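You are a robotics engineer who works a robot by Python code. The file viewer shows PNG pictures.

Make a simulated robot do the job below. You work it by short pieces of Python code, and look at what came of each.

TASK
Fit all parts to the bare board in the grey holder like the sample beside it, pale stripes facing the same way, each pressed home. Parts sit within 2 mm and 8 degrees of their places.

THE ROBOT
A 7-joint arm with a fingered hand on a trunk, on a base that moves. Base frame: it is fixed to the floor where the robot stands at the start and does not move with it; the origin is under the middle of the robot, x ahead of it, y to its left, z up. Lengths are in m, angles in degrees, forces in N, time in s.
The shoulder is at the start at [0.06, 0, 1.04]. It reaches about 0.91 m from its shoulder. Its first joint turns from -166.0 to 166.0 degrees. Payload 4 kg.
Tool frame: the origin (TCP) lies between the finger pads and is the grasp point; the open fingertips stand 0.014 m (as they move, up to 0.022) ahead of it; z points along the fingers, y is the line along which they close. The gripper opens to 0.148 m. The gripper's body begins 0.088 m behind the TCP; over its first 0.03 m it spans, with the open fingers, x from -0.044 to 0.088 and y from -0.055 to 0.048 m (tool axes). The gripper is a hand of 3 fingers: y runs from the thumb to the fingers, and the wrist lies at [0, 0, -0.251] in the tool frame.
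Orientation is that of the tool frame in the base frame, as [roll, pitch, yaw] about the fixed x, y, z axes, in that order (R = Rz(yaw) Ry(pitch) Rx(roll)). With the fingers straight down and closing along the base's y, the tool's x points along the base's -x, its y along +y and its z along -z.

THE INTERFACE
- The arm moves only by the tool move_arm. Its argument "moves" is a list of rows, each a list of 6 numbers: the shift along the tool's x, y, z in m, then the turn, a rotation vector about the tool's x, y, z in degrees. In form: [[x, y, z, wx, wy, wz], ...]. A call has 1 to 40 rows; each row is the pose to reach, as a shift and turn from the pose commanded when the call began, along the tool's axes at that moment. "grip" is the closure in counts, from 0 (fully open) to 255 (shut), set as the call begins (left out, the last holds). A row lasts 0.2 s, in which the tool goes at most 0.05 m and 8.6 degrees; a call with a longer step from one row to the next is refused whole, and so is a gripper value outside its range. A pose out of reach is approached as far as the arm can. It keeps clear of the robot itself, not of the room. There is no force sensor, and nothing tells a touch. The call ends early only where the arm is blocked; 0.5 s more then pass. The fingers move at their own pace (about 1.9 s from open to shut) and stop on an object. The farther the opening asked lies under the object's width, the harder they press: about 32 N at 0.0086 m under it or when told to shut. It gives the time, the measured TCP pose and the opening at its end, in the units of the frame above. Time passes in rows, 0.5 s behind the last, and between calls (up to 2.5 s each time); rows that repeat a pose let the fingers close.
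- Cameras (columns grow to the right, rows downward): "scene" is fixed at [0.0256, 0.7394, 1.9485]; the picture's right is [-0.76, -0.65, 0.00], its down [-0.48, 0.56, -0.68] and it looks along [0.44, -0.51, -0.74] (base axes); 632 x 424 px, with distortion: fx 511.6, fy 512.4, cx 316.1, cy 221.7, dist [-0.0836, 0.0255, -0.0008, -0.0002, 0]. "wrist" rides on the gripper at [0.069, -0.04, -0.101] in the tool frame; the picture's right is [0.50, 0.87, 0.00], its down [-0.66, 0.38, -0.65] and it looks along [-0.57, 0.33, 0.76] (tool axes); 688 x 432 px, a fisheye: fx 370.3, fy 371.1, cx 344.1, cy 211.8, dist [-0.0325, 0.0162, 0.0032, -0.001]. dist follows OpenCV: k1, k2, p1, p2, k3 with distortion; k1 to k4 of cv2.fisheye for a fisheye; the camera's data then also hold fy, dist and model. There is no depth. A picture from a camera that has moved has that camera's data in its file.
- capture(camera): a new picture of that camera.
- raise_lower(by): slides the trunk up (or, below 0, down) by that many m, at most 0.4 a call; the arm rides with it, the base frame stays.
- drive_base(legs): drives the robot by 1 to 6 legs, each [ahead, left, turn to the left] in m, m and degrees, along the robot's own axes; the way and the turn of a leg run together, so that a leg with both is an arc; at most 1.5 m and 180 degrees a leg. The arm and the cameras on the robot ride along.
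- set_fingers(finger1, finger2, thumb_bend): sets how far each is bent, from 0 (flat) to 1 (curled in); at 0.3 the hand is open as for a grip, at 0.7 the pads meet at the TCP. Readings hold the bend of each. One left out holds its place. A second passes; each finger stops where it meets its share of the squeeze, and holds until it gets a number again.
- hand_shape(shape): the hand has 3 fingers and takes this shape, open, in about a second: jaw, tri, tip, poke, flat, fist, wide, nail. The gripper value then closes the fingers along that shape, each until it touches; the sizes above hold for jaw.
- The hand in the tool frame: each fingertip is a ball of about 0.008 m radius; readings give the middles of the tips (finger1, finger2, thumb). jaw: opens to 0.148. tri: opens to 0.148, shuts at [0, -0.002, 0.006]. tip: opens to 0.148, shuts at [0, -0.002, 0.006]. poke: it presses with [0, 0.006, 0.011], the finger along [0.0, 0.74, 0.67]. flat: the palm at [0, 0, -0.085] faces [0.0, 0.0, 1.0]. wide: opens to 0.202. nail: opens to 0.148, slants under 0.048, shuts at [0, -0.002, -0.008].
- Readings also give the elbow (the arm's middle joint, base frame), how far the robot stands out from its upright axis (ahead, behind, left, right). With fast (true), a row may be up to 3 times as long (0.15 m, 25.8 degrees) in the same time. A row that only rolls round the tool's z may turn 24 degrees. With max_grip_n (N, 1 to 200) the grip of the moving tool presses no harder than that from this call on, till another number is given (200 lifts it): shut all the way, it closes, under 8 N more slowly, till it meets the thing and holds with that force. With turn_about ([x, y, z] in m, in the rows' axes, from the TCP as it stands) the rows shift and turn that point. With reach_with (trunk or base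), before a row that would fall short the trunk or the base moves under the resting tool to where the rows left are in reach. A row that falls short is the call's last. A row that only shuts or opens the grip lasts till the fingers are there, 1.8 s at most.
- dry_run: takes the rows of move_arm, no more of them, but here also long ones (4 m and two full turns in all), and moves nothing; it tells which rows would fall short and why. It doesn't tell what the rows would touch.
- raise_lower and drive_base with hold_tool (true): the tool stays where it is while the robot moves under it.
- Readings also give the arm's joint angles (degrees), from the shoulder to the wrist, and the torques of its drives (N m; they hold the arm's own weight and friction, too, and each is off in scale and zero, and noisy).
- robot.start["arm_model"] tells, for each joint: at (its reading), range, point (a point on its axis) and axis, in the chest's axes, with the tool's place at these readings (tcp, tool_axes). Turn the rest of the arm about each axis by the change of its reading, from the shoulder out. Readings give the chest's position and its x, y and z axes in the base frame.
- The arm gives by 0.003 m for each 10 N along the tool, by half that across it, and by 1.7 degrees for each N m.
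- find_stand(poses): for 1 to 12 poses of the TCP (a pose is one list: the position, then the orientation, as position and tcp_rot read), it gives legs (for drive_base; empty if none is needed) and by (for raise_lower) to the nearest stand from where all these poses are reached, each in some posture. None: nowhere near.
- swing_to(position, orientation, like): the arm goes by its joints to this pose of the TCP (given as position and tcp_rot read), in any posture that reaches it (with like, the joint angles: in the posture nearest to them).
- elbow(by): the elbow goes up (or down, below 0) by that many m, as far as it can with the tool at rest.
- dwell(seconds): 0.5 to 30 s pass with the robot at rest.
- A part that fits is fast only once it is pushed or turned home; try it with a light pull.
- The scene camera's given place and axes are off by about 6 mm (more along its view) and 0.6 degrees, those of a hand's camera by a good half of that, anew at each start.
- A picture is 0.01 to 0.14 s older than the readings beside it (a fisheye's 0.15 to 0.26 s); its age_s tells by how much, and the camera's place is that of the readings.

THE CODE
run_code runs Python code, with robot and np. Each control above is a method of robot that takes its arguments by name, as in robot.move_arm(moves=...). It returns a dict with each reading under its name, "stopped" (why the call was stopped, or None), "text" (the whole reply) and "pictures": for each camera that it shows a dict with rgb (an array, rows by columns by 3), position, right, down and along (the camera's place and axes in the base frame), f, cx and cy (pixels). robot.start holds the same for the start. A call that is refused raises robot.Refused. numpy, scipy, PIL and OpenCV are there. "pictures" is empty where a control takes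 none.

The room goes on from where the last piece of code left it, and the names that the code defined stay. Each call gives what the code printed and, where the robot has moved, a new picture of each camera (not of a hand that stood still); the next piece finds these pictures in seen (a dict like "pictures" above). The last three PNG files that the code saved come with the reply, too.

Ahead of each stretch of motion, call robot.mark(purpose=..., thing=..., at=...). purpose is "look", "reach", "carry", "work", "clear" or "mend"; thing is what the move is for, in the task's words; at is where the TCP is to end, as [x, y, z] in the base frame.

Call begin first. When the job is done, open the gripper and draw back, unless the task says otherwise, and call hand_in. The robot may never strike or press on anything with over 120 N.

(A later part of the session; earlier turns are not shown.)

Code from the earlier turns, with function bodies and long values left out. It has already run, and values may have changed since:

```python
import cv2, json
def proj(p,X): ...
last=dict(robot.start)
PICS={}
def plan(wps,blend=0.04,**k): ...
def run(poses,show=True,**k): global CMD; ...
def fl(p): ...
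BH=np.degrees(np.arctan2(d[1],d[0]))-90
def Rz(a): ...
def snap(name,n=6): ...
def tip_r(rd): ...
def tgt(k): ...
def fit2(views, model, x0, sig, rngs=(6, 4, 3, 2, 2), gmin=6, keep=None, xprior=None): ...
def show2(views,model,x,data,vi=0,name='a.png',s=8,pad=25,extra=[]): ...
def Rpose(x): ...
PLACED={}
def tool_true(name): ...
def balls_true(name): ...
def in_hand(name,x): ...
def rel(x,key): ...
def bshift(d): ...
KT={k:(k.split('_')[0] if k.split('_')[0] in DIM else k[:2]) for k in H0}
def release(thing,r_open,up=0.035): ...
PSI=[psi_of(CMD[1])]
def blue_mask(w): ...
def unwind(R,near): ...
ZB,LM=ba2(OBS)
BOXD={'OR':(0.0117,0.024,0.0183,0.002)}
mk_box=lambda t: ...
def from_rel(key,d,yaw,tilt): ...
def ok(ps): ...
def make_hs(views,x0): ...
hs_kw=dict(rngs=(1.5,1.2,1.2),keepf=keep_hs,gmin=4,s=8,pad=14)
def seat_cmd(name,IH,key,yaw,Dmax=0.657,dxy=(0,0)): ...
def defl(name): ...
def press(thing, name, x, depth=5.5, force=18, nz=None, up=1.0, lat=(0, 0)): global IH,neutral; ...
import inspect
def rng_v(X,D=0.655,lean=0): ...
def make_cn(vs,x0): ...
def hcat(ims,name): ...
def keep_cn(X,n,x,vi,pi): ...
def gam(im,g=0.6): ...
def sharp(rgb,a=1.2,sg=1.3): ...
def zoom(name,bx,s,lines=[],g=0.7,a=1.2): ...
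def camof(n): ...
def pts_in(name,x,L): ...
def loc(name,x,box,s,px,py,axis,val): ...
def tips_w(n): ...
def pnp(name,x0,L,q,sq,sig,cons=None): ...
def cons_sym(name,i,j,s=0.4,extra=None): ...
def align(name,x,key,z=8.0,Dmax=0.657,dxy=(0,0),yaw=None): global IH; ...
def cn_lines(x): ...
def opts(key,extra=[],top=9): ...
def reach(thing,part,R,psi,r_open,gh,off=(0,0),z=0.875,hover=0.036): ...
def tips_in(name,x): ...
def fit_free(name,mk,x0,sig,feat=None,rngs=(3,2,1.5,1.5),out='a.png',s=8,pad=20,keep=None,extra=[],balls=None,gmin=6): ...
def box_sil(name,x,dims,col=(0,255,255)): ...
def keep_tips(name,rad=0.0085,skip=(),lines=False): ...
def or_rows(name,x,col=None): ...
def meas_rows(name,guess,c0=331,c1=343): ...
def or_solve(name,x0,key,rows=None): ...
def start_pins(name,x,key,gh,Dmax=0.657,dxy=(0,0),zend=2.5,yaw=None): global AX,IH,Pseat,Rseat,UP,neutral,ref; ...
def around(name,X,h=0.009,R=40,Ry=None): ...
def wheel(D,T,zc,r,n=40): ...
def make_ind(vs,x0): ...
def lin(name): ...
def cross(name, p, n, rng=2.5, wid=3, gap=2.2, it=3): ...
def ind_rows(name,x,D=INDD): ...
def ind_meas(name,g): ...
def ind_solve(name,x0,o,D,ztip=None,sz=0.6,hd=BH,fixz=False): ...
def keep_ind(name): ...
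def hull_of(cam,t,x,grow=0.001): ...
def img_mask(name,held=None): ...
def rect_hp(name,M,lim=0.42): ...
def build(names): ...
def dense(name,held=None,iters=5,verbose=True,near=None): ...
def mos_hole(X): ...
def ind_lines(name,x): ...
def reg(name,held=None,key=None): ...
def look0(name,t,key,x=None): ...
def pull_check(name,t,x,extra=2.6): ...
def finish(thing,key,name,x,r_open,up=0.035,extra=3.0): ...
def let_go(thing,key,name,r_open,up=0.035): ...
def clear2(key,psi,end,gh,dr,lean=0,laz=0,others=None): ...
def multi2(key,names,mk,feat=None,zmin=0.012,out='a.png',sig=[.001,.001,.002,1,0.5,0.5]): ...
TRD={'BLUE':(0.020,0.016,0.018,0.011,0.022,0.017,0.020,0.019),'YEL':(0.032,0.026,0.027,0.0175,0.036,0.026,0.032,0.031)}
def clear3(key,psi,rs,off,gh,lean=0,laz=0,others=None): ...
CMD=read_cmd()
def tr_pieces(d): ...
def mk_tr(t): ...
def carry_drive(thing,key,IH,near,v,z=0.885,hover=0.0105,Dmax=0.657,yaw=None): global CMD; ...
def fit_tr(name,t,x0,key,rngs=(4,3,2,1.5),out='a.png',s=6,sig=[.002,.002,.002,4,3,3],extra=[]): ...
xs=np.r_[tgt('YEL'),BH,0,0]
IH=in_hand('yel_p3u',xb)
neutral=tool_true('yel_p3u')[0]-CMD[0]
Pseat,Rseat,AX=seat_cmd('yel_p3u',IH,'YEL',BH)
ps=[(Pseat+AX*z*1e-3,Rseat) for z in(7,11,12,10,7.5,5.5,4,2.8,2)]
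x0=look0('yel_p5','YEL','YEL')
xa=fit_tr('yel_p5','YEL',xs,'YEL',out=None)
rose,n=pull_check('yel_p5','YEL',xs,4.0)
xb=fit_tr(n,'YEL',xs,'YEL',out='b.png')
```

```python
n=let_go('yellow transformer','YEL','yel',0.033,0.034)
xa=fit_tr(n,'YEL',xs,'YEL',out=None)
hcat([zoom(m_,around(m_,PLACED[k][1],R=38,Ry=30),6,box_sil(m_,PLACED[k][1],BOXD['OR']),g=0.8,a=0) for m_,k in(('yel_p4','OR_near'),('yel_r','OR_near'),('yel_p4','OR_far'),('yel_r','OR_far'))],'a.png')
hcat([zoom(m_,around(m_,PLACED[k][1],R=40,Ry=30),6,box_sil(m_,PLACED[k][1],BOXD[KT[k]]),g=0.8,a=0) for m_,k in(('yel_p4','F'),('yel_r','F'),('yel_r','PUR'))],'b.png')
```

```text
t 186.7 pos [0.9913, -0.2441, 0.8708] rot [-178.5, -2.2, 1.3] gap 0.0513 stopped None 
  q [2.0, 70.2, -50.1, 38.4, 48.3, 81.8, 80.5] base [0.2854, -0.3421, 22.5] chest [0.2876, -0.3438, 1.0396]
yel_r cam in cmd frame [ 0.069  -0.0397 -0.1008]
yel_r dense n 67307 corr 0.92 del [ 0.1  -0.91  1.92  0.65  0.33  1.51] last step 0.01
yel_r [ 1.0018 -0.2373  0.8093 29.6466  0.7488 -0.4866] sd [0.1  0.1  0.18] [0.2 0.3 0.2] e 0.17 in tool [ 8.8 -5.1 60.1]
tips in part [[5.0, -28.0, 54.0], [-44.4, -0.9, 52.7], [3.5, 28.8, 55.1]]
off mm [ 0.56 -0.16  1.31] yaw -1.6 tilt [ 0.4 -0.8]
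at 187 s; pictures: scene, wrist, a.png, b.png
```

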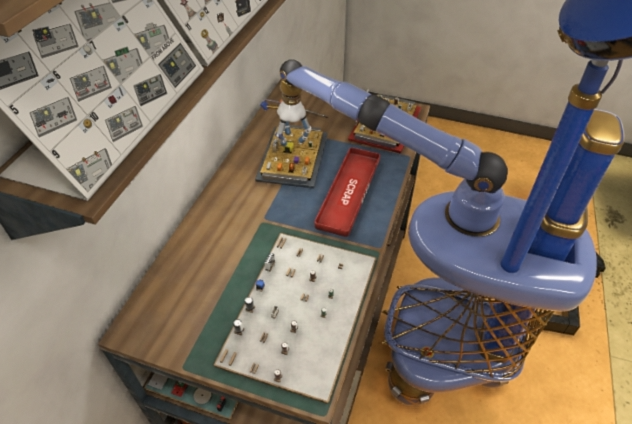

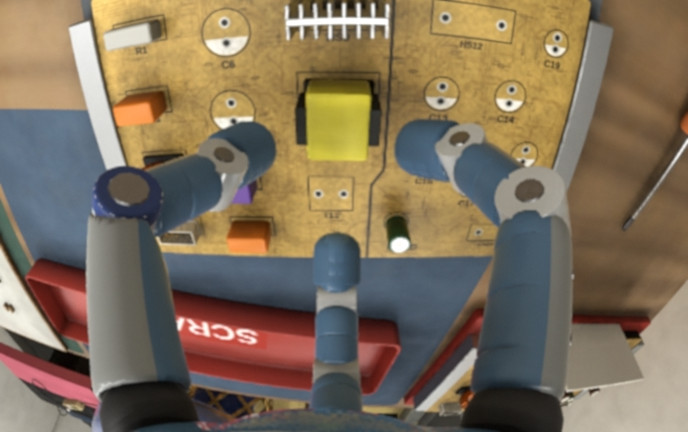

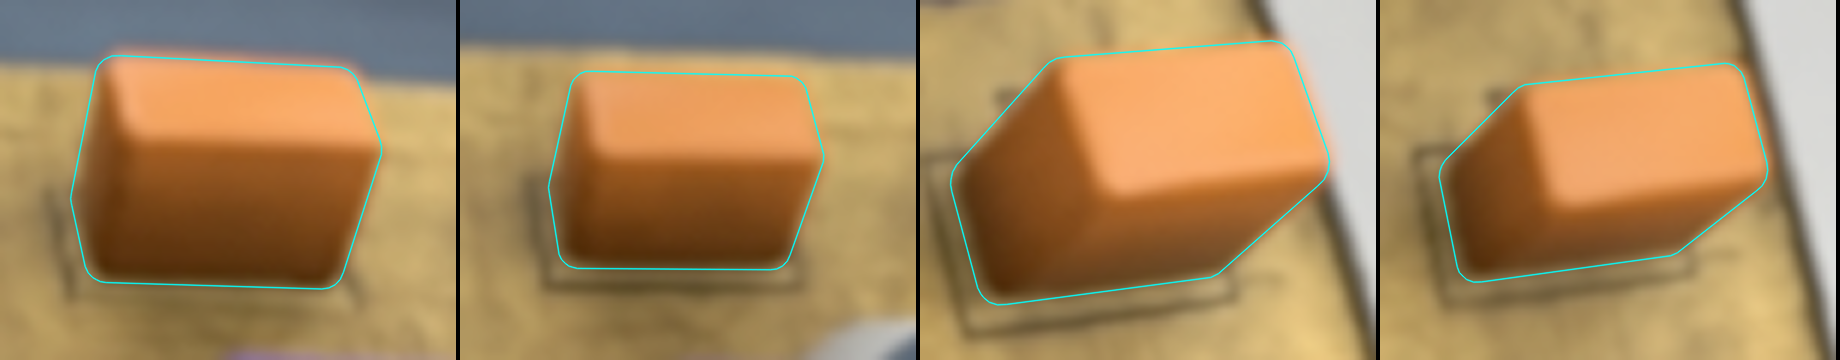

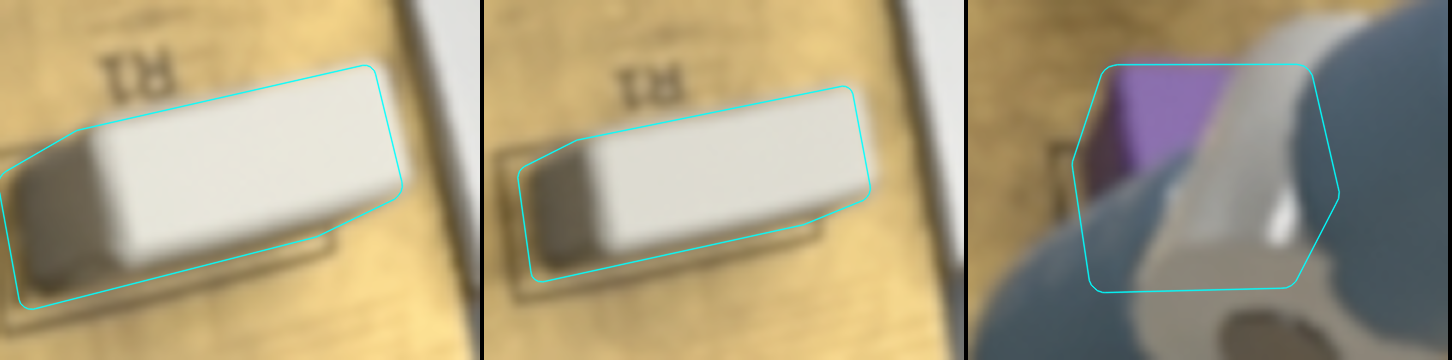

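```python
def tr_lines(name,t,x):
    o=[]
    for P in tr_pieces(TRD[t]):
        P=P@Rpose(x).T+x[:3]; q=proj(camof(name),P).astype(np.float32); i=cv2.convexHull(q,returnPoints=False)[:,0]; o.append((P[np.r_[i,i[0]]],(0,255,255)))
    return o
xa=fit_tr('yel_r','YEL',xs,'YEL',out='a.png',s=8,rngs=(2,1.5,1.5))
hcat([zoom('yel_r',(285,62,392,172),8,g=0.6,a=0.3),zoom('yel_r',(285,62,392,172),8,tr_lines('yel_r','YEL',xs),g=0.6,a=0.3)],'b.png')
```

```text
yel_r [ 1.0017 -0.2373  0.8093 29.6319  0.7516 -0.4634] sd [0.1  0.1  0.18] [0.2 0.3 0.2] e 0.17 in tool [ 8.8 -5.1 60.1]
tips in part [[5.0, -28.0, 54.0], [-44.4, -0.9, 52.7], [3.5, 28.8, 55.1]]
off mm [ 0.54 -0.15  1.29] yaw -1.7 tilt [ 0.4 -0.8]
at 187 s; pictures: a.png, b.png
```

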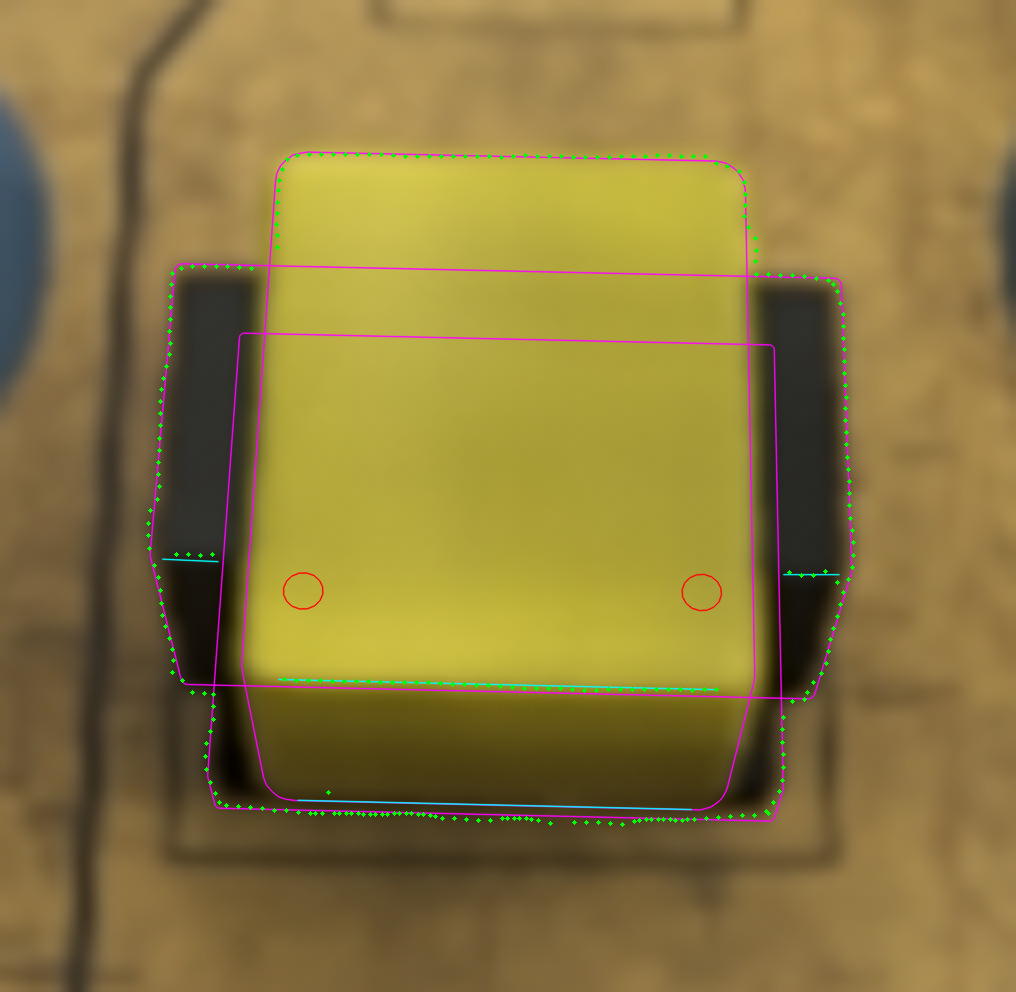

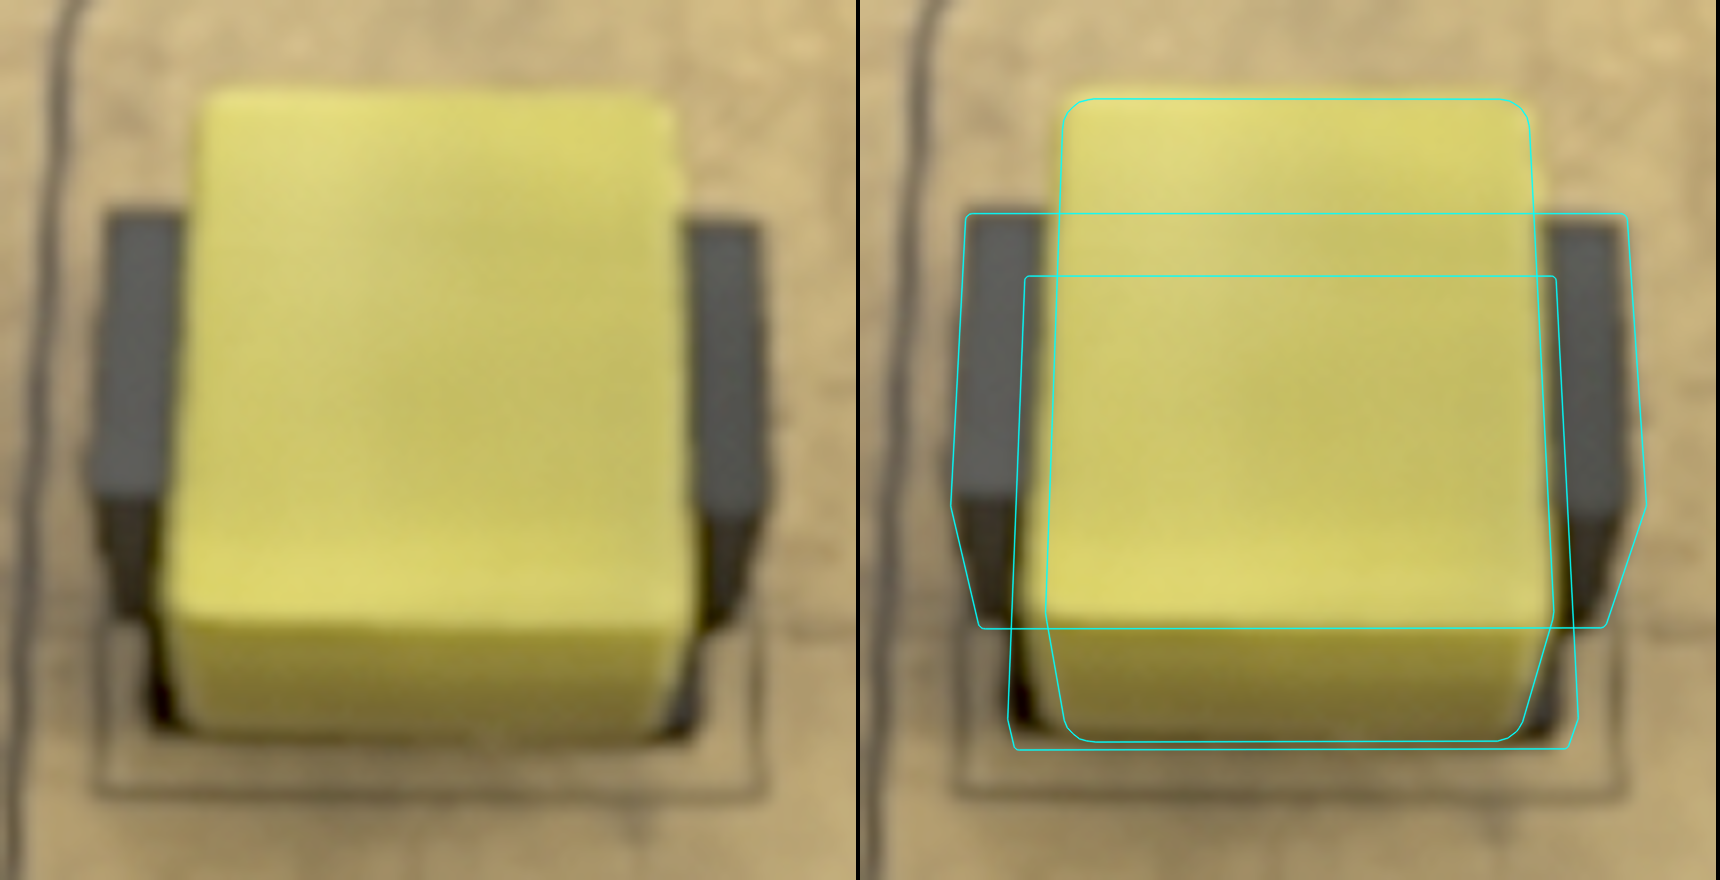

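```python
def multi3(key,names,mk,feat=None,out=None,sig=[.001,.001,.0,3,0,0],keepf=None,lines=True,s=4,blue=True,x0=None,gmin=5):
    t,xx=PLACED[key]; x0=xx if x0 is None else x0; vs=[(PICS[n],camof(n),balls_true(n),feat) for n in names]; m=mk(vs,x0)
    def keep(X,n,x,vi,pi):
        k=np.ones(len(X),bool) if keepf is None else keepf(X,n,x,vi,pi); return k
    x,sd,data,e=fit2(vs,m,x0,sig,rngs=(2.5,2,1.5),keep=keep,gmin=gmin); print(key,names,rel(x,key),'sd yaw %.2f e %.2f'%(sd[3],e))
    if out: hcat([show2(vs,m,x,data,vi=i,name=None,s=s,pad=8) for i in range(len(vs))],out)
    return x
for ns in(['pur_r'],['pur_r2'],['pur_rt']): multi3('PUR',ns,mk_box('PUR'),out='a.png' if ns==['pur_r'] else None,s=8,gmin=4)
for ns in(['ind_r'],['pur_p'],['pur_r'],['pur_rt']): multi3('IND',ns,make_ind)
for ns in(['pur_p'],['pur_r'],['pur_rt'],['pur_r2']): multi3('CN1',ns,make_cn,keepf=keep_cn)
for ns in(['pur_p'],['pur_r'],['yel_p4'],['yel_r']): multi3('OR_far',ns,mk_box('OR'))
for ns in(['yel_p4'],['yel_r'],['G1_r']): multi3('OR_near',ns,mk_box('OR'))
for ns in(['pur_p'],['pur_r'],['yel_p4'],['yel_r']): multi3('F',ns,mk_box('F'))
hcat([zoom('yel_p4',(265,0,420,75),6,g=0.8,a=0.3),zoom('yel_r',(275,0,400,50),7,g=0.8,a=0.3)],'b.png')
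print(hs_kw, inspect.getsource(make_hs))
```

```text
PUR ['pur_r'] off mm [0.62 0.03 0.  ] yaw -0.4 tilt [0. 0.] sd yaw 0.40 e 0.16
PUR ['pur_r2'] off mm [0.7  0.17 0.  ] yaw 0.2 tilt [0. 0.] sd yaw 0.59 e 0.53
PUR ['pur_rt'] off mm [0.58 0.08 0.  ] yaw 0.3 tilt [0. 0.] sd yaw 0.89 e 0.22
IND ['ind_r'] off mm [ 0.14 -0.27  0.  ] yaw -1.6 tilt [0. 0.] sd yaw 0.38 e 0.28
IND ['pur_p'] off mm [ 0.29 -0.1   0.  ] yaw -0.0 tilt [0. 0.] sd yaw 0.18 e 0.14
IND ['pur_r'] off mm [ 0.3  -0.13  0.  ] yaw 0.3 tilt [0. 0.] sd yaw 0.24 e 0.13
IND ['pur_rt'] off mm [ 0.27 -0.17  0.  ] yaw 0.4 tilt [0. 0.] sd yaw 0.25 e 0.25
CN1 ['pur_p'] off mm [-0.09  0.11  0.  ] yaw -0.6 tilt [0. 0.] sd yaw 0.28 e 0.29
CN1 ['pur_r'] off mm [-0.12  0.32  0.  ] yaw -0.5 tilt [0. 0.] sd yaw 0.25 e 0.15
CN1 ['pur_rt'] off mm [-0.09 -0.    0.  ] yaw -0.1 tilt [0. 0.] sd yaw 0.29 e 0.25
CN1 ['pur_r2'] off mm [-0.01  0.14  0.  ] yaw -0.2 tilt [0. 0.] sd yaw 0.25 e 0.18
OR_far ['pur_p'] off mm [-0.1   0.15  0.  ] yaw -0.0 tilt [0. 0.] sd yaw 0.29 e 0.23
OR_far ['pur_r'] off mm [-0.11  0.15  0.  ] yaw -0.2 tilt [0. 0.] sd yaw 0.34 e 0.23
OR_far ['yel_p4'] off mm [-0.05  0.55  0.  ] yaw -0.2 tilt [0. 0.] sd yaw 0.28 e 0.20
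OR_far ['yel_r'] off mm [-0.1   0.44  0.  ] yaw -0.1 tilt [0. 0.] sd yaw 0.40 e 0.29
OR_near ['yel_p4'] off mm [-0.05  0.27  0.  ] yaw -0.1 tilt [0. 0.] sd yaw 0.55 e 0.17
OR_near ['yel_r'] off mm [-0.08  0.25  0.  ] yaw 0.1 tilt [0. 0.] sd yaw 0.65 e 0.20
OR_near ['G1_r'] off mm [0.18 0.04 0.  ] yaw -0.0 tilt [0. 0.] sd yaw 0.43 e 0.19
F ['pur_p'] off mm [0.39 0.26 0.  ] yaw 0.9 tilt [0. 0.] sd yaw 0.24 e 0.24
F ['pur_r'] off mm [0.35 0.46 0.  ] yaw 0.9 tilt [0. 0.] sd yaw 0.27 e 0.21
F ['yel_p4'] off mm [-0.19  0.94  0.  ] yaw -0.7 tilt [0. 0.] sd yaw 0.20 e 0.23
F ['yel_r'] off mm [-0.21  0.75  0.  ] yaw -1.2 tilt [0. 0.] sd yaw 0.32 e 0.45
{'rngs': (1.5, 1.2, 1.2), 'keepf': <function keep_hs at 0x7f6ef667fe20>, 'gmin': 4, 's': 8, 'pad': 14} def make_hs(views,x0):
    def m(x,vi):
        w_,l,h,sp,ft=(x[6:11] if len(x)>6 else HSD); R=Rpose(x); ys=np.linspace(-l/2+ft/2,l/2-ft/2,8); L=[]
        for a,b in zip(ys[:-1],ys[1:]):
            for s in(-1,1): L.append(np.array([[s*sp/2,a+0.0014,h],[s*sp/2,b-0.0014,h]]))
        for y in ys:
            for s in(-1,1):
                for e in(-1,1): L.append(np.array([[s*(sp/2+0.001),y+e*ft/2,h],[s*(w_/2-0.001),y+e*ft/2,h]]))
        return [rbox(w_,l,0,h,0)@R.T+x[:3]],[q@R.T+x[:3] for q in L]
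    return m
at 187 s; pictures: a.png, b.png
```

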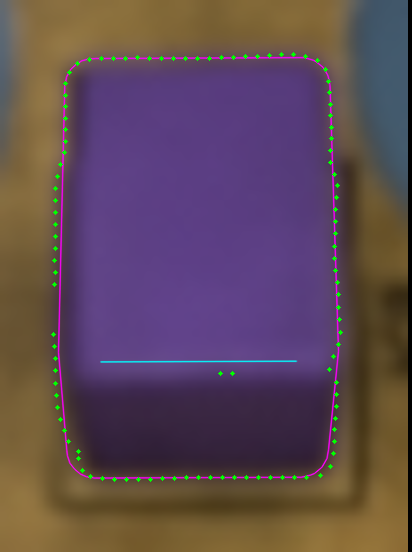

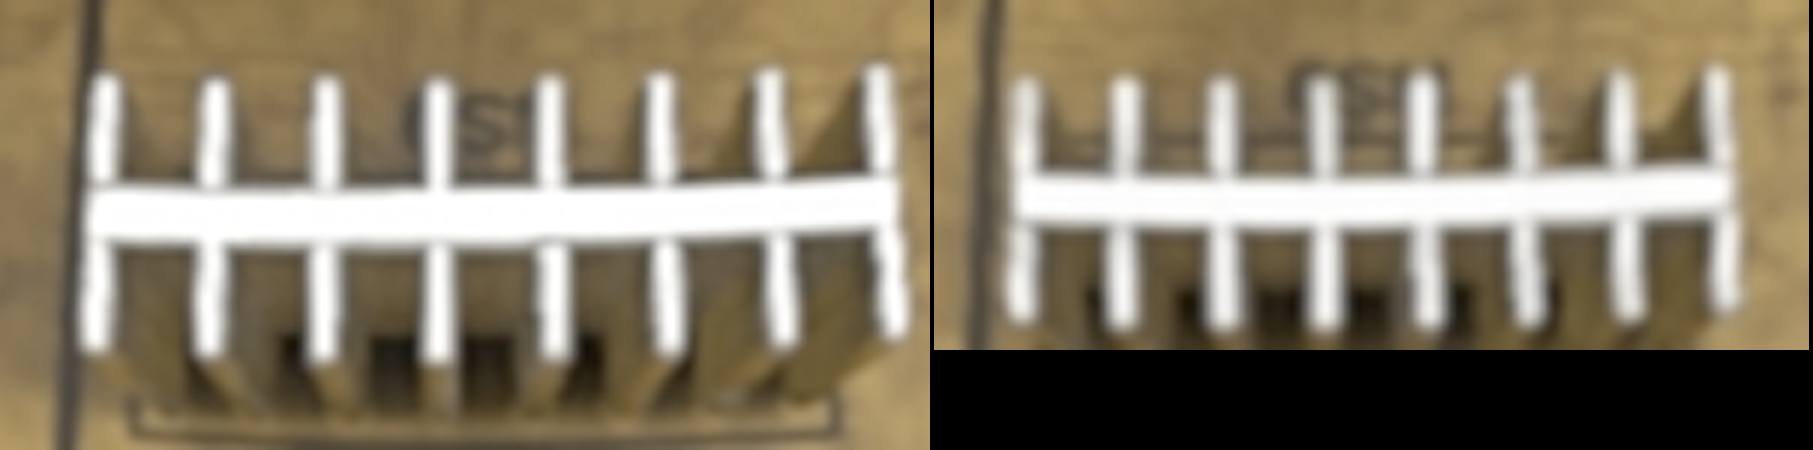

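```python
p,Rt=tool_true('yel_r'); R=CMD[1].copy(); Pt=tool_true('yel_p5u')[0]+[0,0,0.0018]; Pc=CMD[0]+(Pt-p); Pc[2]=Pt[2]+0.0012
robot.mark(purpose='mend',thing='yellow transformer',at=fl(Pt))
ps=plan([(Pc,R)],step=0.02,first=0.7,lastf=0.25); ok(ps); run(ps,show=False)
snap('yel_q0'); reg('yel_q0',('YEL',xs),'YEL'); neutral=tool_true('yel_q0')[0]-CMD[0]; ref=dict(last); print('neutral',(neutral*1e3).round(2)); xq0=fit_tr('yel_q0','YEL',xs,'YEL',out=None)
run([tuple(CMD)]*5,grip=255,max_grip_n=12)
snap('yel_q1'); reg('yel_q1',('YEL',xs),'YEL'); defl('yel_q1'); xq1=fit_tr('yel_q1','YEL',xq0,'YEL'); print(tip_r(last))
```

```text
yel_q0 cam in cmd frame [ 0.0691 -0.0388 -0.1017]
yel_q0 dense n 57261 corr 0.89 del [-1.31 -1.79  1.35  0.82  0.28  0.63] last step 0.01
neutral [ 0.36 -0.18 -1.16]
yel_q0 [ 1.0014 -0.2377  0.8089 30.101  -0.0959 -0.1966] sd [0.06 0.07 0.1 ] [0.2 0.2 0.2] e 0.22 in tool [10.1 -3.3 26. ]
tips in part [[5.4, -26.2, 19.6], [-43.8, 1.4, 18.1], [4.3, 30.5, 21.4]]
off mm [ 0.06 -0.28  0.93] yaw -1.2 tilt [-0.2 -0.1]
t 189.8 pos [0.9903, -0.2422, 0.8345] rot [-178.5, -2.1, 1.2] gap 0.0314 stopped None 
  q [1.2, 72.2, -48.9, 40.9, 48.7, 77.8, 79.6] base [0.2854, -0.3421, 22.5] chest [0.2875, -0.3439, 1.0396]
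yel_q1 cam in cmd frame [ 0.069  -0.0388 -0.1015]
yel_q1 dense n 55063 corr 0.89 del [-1.33 -1.97  1.27  1.2   0.63  1.15] last step 0.00
defl [ 0.15 -0.02 -0.29] F [ 0.2 -0.2  0.8]
yel_q1 TCP over board 26.1 tip centres [20.4 18.8 20.3]
yel_q1 [ 1.0009 -0.2373  0.809  31.4816  0.0871  0.3041] sd [0.07 0.07 0.09] [0.2 0.2 0.2] e 0.16 in tool [ 9.5 -3.7 25.6]
tips in part [[5.0, -26.9, 19.5], [-23.0, 1.7, 17.7], [2.6, 25.8, 19.2]]
off mm [-0.15  0.34  1.02] yaw 0.2 tilt [0.2 0.2]
[0.03263531384634273, 0.012093266739736605, 0.0278]
at 190 s; pictures: scene, wrist, a.png
```

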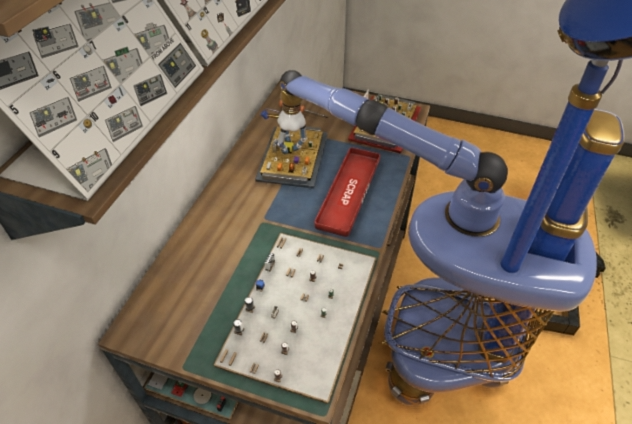

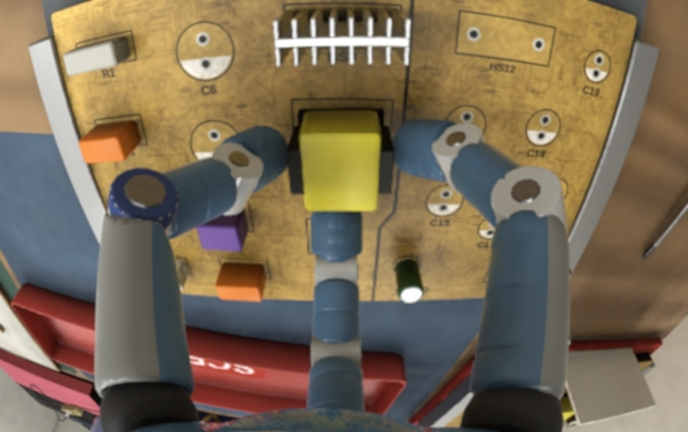

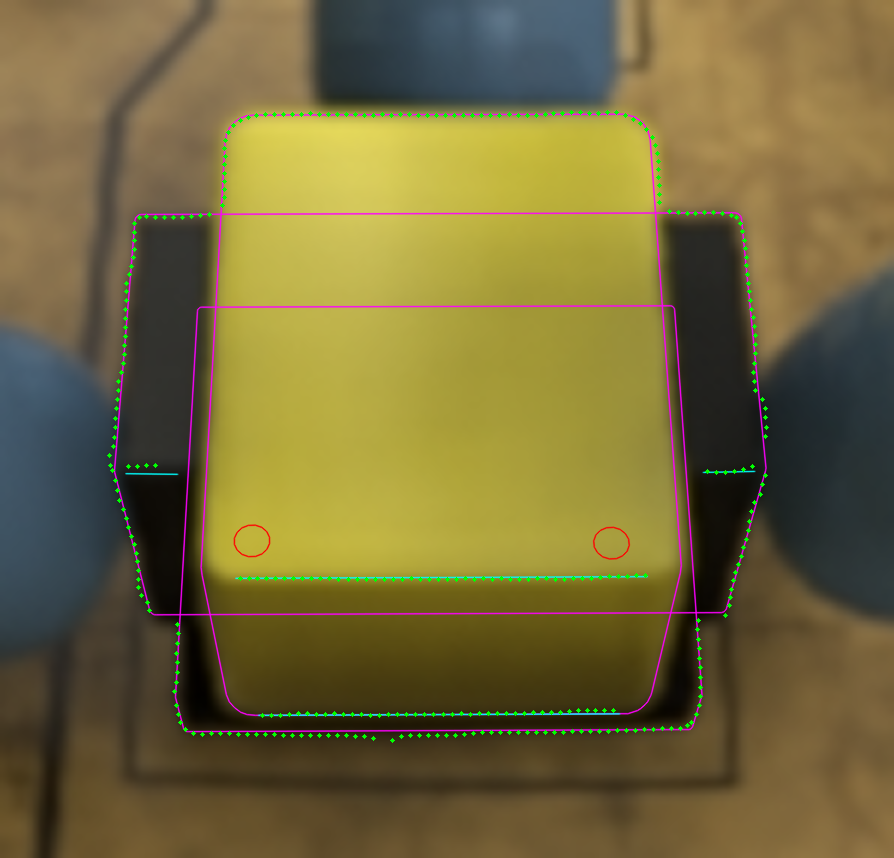

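```python
IH=in_hand('yel_q1',xq1); Pseat,Rseat,AX=seat_cmd('yel_q1',IH,'YEL',BH); UP=np.zeros(3); neutral[2]=-0.0014
robot.mark(purpose='work',thing='yellow transformer',at=fl(tool_true('yel_q1')[0]-[0,0,0.001]))
run([tuple(CMD)]*2,show=False,grip=255,max_grip_n=20)
press('yellow transformer','yel_q1',xq1,depth=7.0,force=20)
snap('yel_q2'); reg('yel_q2',('YEL',xs),'YEL'); defl('yel_q2'); xq2=fit_tr('yel_q2','YEL',xs,'YEL',out=None)
if xq2[2]-ZB<0.0003:
    rose,n=pull_check('yel_q2','YEL',xs,2.2); xb=fit_tr(n,'YEL',xs,'YEL',out='b.png')
```

```text
part tilt for reach 0.0 hand lean 2.8
t 191.9 pos [0.9891, -0.2424, 0.8299] rot [-178.5, -2.5, 1.5] gap 0.031 stopped None 
  q [1.0, 72.2, -48.7, 41.9, 48.7, 76.8, 79.1] base [0.2853, -0.3421, 22.5] chest [0.2872, -0.3438, 1.0393]
yel_q2 cam in cmd frame [ 0.0677 -0.0386 -0.1052]
yel_q2 dense n 54333 corr 0.88 del [-1.39 -0.8   0.38 -0.23 -0.82  0.  ] last step 0.00
defl [-1.11  0.31  4.68] F [ 4.6 -1.6 -8. ]
yel_q2 TCP over board 22.7 tip centres [18.3 17.  18.4]
yel_q2 [ 1.0011 -0.2375  0.8077 30.3174  0.2205 -0.114 ] sd [0.07 0.08 0.1 ] [0.2 0.3 0.2] e 0.21 in tool [10.8 -3.9 23.7]
tips in part [[1.1, -22.3, 18.7], [-21.4, 2.4, 17.4], [-0.5, 22.2, 18.7]]
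off mm [-0.07  0.05 -0.35] yaw -1.0 tilt [ 0.1 -0.2]
yel_q2u cam in cmd frame [ 0.068  -0.039  -0.0992]
yel_q2u dense n 54333 corr 0.88 del [-0.93 -1.02  0.7   0.52  0.54 -1.33] last step 0.00
rose 0.80
defl [-0.79  0.17 -1.4 ] F [ 2.7 -1.2  2.2]
yel_q2u TCP over board 23.5 tip centres [19.1 17.8 19.2]
yel_q2u [ 1.0011 -0.2374  0.8076 30.2474  0.4012  0.019 ] sd [0.07 0.08 0.1 ] [0.2 0.3 0.2] e 0.18 in tool [11.  -4.1 24.5]
tips in part [[0.9, -22.3, 19.6], [-21.7, 2.4, 18.2], [-0.7, 22.2, 19.4]]
off mm [-0.08  0.1  -0.37] yaw -1.0 tilt [ 0.4 -0.2]
at 193 s; pictures: scene, wrist, b.png
```

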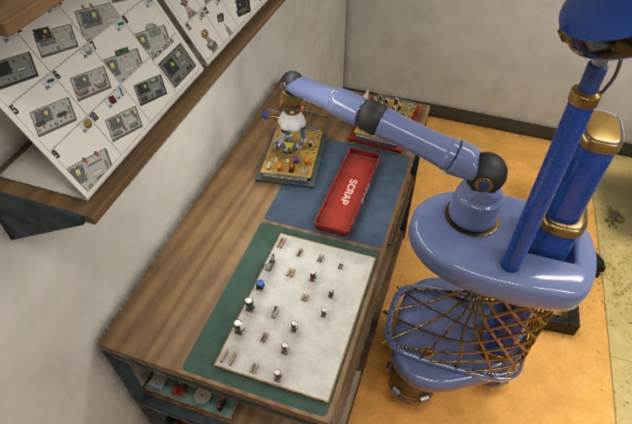

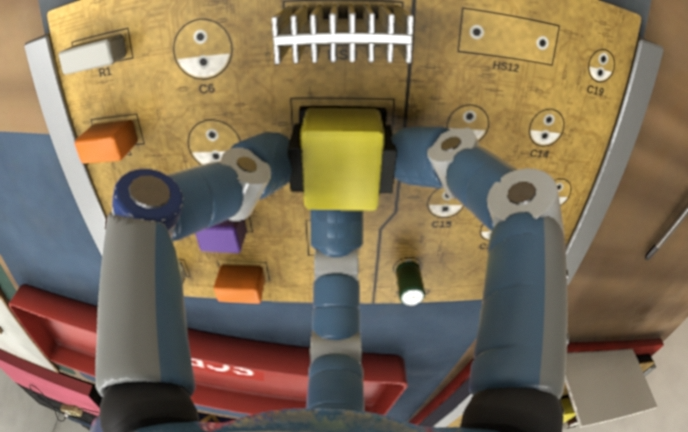

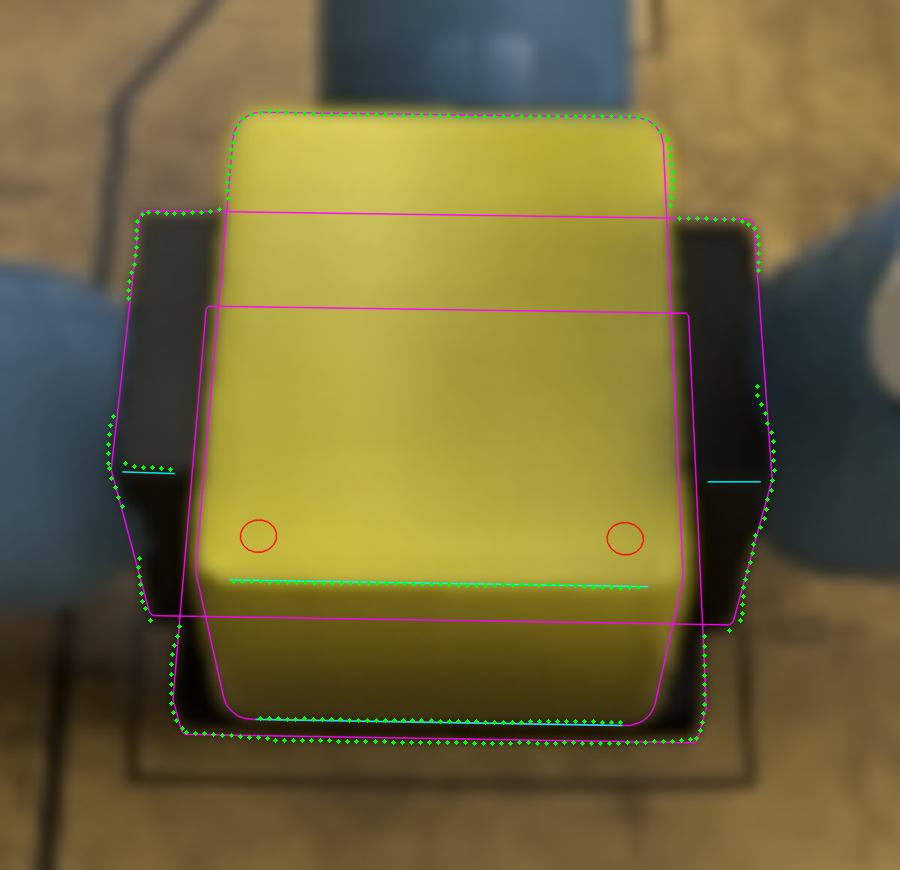

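```python
def let_go(thing,key,name,r_open,up=0.035,relax=None):
    # relax: last picture; take the pull off before the fingers open
    if relax:
        d=tool_true(relax)[0]-CMD[0]-neutral; run([bshift(np.r_[0.7*d[:2],d[2]-0.0008])],show=False)
    release(thing,r_open,up); PLACED[key]=(KT[key],np.r_[tgt(key),BH,0,0]); PSI[0]=unwind(CMD[1],PSI[0]); m=name.split('_')[0]+'_r'
    while m in PICS: m+='x'
    snap(m); reg(m,None,key); return m
n=let_go('yellow transformer','YEL','yel',0.034,0.034,relax='yel_q2u')
xa=fit_tr(n,'YEL',xs,'YEL',out='a.png',s=7)
```

```text
t 195.6 pos [0.9884, -0.2419, 0.8667] rot [-178.6, -2.2, 1.3] gap 0.0541 stopped None 
  q [1.0, 70.6, -51.9, 39.7, 50.2, 81.4, 79.7] base [0.2854, -0.3421, 22.5] chest [0.2878, -0.3431, 1.0395]
yel_rx cam in cmd frame [ 0.0693 -0.0393 -0.1004]
yel_rx dense n 66601 corr 0.91 del [-1.33 -1.63  1.96  0.33  0.24 -0.55] last step 0.01
yel_rx [ 1.0016 -0.2373  0.8081 29.8231  0.2081 -0.6012] sd [0.09 0.1  0.16] [0.2 0.2 0.2] e 0.26 in tool [ 9.8 -3.1 55.7]
tips in part [[6.7, -27.3, 50.2], [-45.9, 0.8, 49.0], [4.4, 31.3, 50.1]]
off mm [ 0.39 -0.06  0.08] yaw -1.5 tilt [-0.1 -0.6]
at 196 s; pictures: scene, wrist, a.png
```

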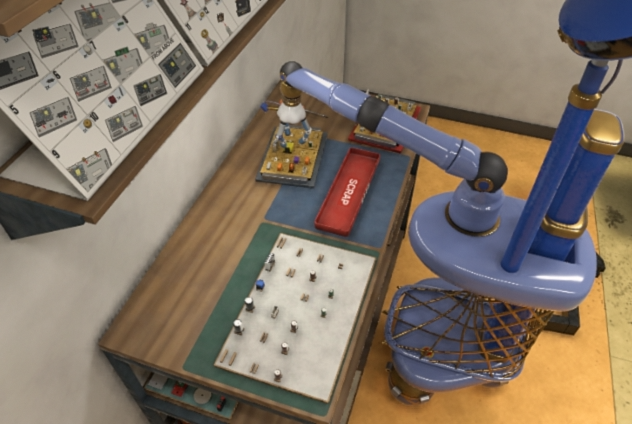

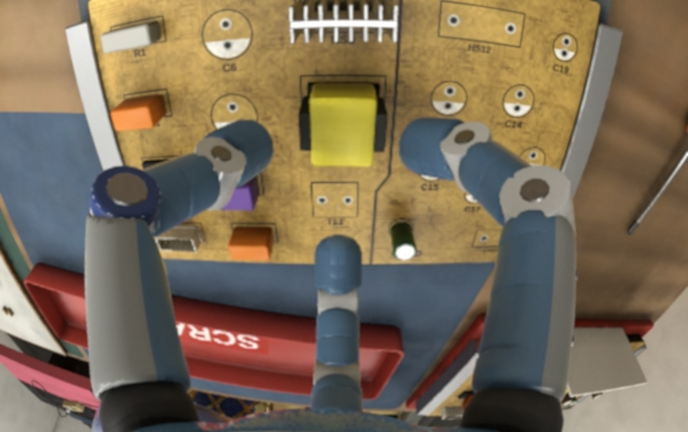

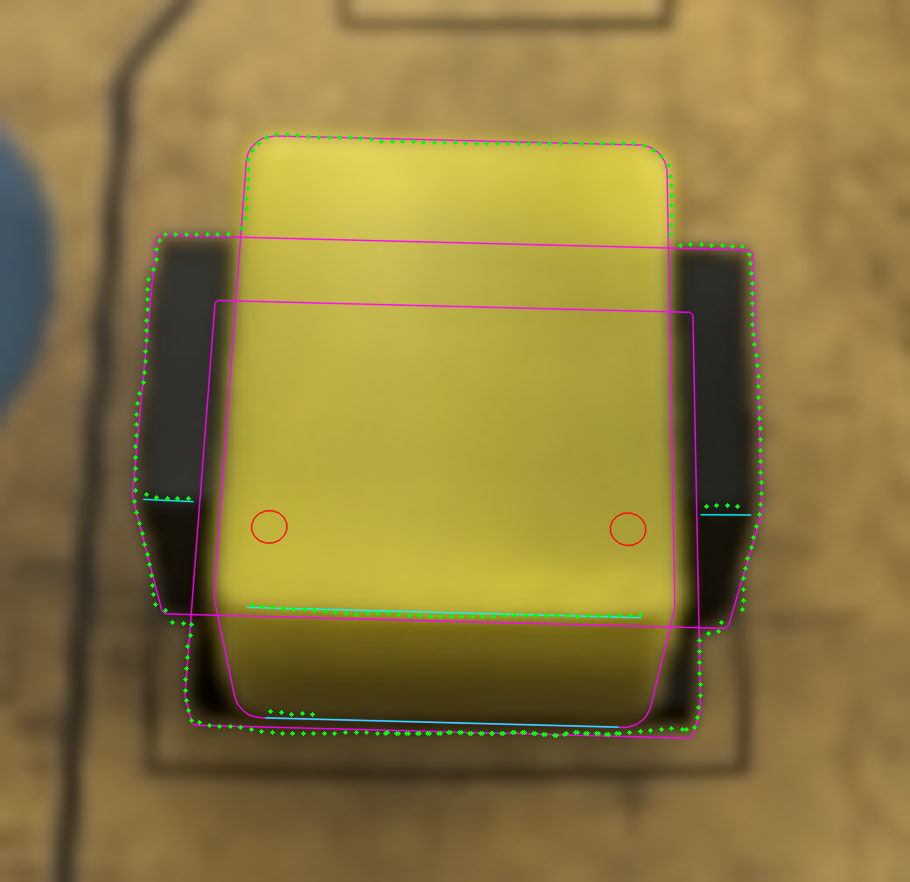

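```python
def keep_vis(vs,key):
    ms=[cv2.dilate(blue_mask(v[0]).astype(np.uint8),np.ones((5,5),np.uint8)) for v in vs]
    hs=[[(hull_of(v[1],t,x,0.0005),np.linalg.norm(x[:3]-v[1]['position'])) for k,(t,x) in PLACED.items() if k!=key] for v in vs]
    def k(X,n,x,vi,pi):
        q=proj(vs[vi][1],X); i=np.clip(np.round(q).astype(int),0,[687,431]); ok=np.ones(len(X),bool) if key in('PUR','BLUE') else ms[vi][i[:,1],i[:,0]]==0
        return ok
    return k
def height(key,names,mk,dims,sd,out='a.png',s=4,keepf=None,gmin=5,feat=None,zs=(0,0.0012)):
    t,xx=PLACED[key]; vs=[(PICS[n],camof(n),balls_true(n),feat) for n in names]; kv=keep_vis(vs,key); keep=kv if keepf is None else (lambda *a:kv(*a)&keepf(*a))
    for z in zs:
        x0=np.r_[xx+[0,0,z,0,0,0],dims]; m=mk(vs,x0); x,sd_,data,e=fit2(vs,m,x0,[.001,.001,.003,3,0.3,0.3]+list(sd),rngs=(2,1.5,1.5),keep=keep,gmin=gmin)
        print(key,rel(x,key),'dims',(x[6:]*1e3).round(2),'sdz %.2f e %.2f'%(sd_[2]*1e3,e))
    if out: hcat([show2(vs,m,x,data,vi=i,name=None,s=s,pad=6) for i in range(len(vs))],out)
    return x
for m_ in('ind_p2','or2_p','hs1_p2','con1_c3','con1_t','hs1_p3u','G1_p3'): dense(m_,verbose=False)
sdb=[.0002,.0002,.001,.0002]
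height('OR_near',['or1_r','G1_p','G1_r','hs1_r'],mk_box('OR'),BOXD['OR'],sdb,out=None)
height('OR_near',['pur_r2','yel_p4','yel_r','yel_rx'],mk_box('OR'),BOXD['OR'],sdb,out=None)
height('OR_far',['or2_r','pur_p','pur_rt','yel_p4','yel_rx'],mk_box('OR'),BOXD['OR'],sdb,out=None)
height('F',['con1_r3','or2_r','ind_p','pur_p','yel_p4','yel_rx'],mk_box('F'),BOXD['F'],sdb,out='a.png')
height('PUR',['pur_r','pur_r2','pur_rt','yel_p4','yel_rx'],mk_box('PUR'),BOXD['PUR'],sdb,out='b.png',gmin=4)
```

```text
OR_near off mm [ 0.11 -0.08  0.45] yaw 0.1 tilt [ 0.6 -0.7] dims [11.77 23.88 18.08  2.12] sdz 0.09 e 0.19
OR_near off mm [ 0.11 -0.08  0.45] yaw 0.1 tilt [ 0.6 -0.7] dims [11.78 23.88 18.07  2.12] sdz 0.09 e 0.19
OR_near off mm [ 0.2  -0.03  0.62] yaw 1.0 tilt [-0.8 -1.1] dims [11.34 23.03 17.07  0.84] sdz 0.15 e 0.19
Traceback (most recent call last):
  File "code177", line 18, in <module>
    height('OR_near',['pur_r2','yel_p4','yel_r','yel_rx'],mk_box('OR'),BOXD['OR'],sdb,out=None)
    ~~~~~~^^^^^^^^^^^^^^^^^^^^^^^^^^^^^^^^^^^^^^^^^^^^^^^^^^^^^^^^^^^^^^^^^^^^^^^^^^^^^^^^^^^^^
  File "code177", line 11, in height
    x0=np.r_[xx+[0,0,z,0,0,0],dims]; m=mk(vs,x0); x,sd_,data,e=fit2(vs,m,x0,[.001,.001,.003,3,0.3,0.3]+list(sd),rngs=(2,1.5,1.5),keep=keep,gmin=gmin)
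                                                               ~~~~^^^^^^^^^^^^^^^^^^^^^^^^^^^^^^^^^^^^^^^^^^^^^^^^^^^^^^^^^^^^^^^^^^^^^^^^^^^^^^^^^^
  File "code29", line 35, in fit2
    s=least_squares(res,(x-x0)[free]/sig[free],loss='cauchy' if rng<=3 else 'soft_l1'); x[free]=x0[free]+s.x*sig[free]
  File "code29", line 33, in res
    p=M[vi][pi]; out.append(((proj(views[vi][1],p[A]+t[:,None]*(p[B]-p[A]))-e)*n).sum(1)*wt/0.5)
                                                ~^^^
IndexError: index 1002 is out of bounds for axis 0 with size 8
at 196 s; pictures: none, as the robot has not moved
```

```python
for m_ in('con1_r','con1_r2','con1_r3'): dense(m_,verbose=False)
xF=PLACED['F'][1]
hcat([zoom(m_,around(m_,xF,0.006,R=24,Ry=44),9,box_sil(m_,xF,BOXD['F']),g=0.8,a=0.3) for m_ in('con1_r','con1_r2','con1_r3','or2_r')],'a.png')
for m_ in('con1_r','con1_r2','con1_r3','or2_r'):
    print(m_,((camof(m_)['position']-tgt('F'))@Rz(BH)*1e3).round(0)); multi3('F',[m_],mk_box('F'))
xP=from_rel('PUR',[0.62,0.05,0],0,[0,0])
hcat([zoom(m_,around(m_,xP,0.008,R=32,Ry=30),7,box_sil(m_,xP,BOXD['PUR']),g=0.8,a=0.3) for m_ in('yel_p4','yel_q0','yel_rx','pur_rt')],'b.png')
```

```text
con1_r [ -4.  65. 141.]
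F ['con1_r'] off mm [-0.34  1.02  0.  ] yaw -2.6 tilt [0. 0.] sd yaw 0.21 e 0.26
con1_r2 [ -6.  76. 120.]
F ['con1_r2'] off mm [-0.72 -0.23  0.  ] yaw 0.7 tilt [0. 0.] sd yaw 0.35 e 0.45
con1_r3 [ -6.  75. 157.]
F ['con1_r3'] off mm [-0.33 -0.03  0.  ] yaw -0.5 tilt [0. 0.] sd yaw 0.25 e 0.22
or2_r [-39.  72. 161.]
F ['or2_r'] off mm [ 0.11 -0.03  0.  ] yaw 0.7 tilt [0. 0.] sd yaw 0.79 e 0.49
at 196 s; pictures: a.png, b.png
```

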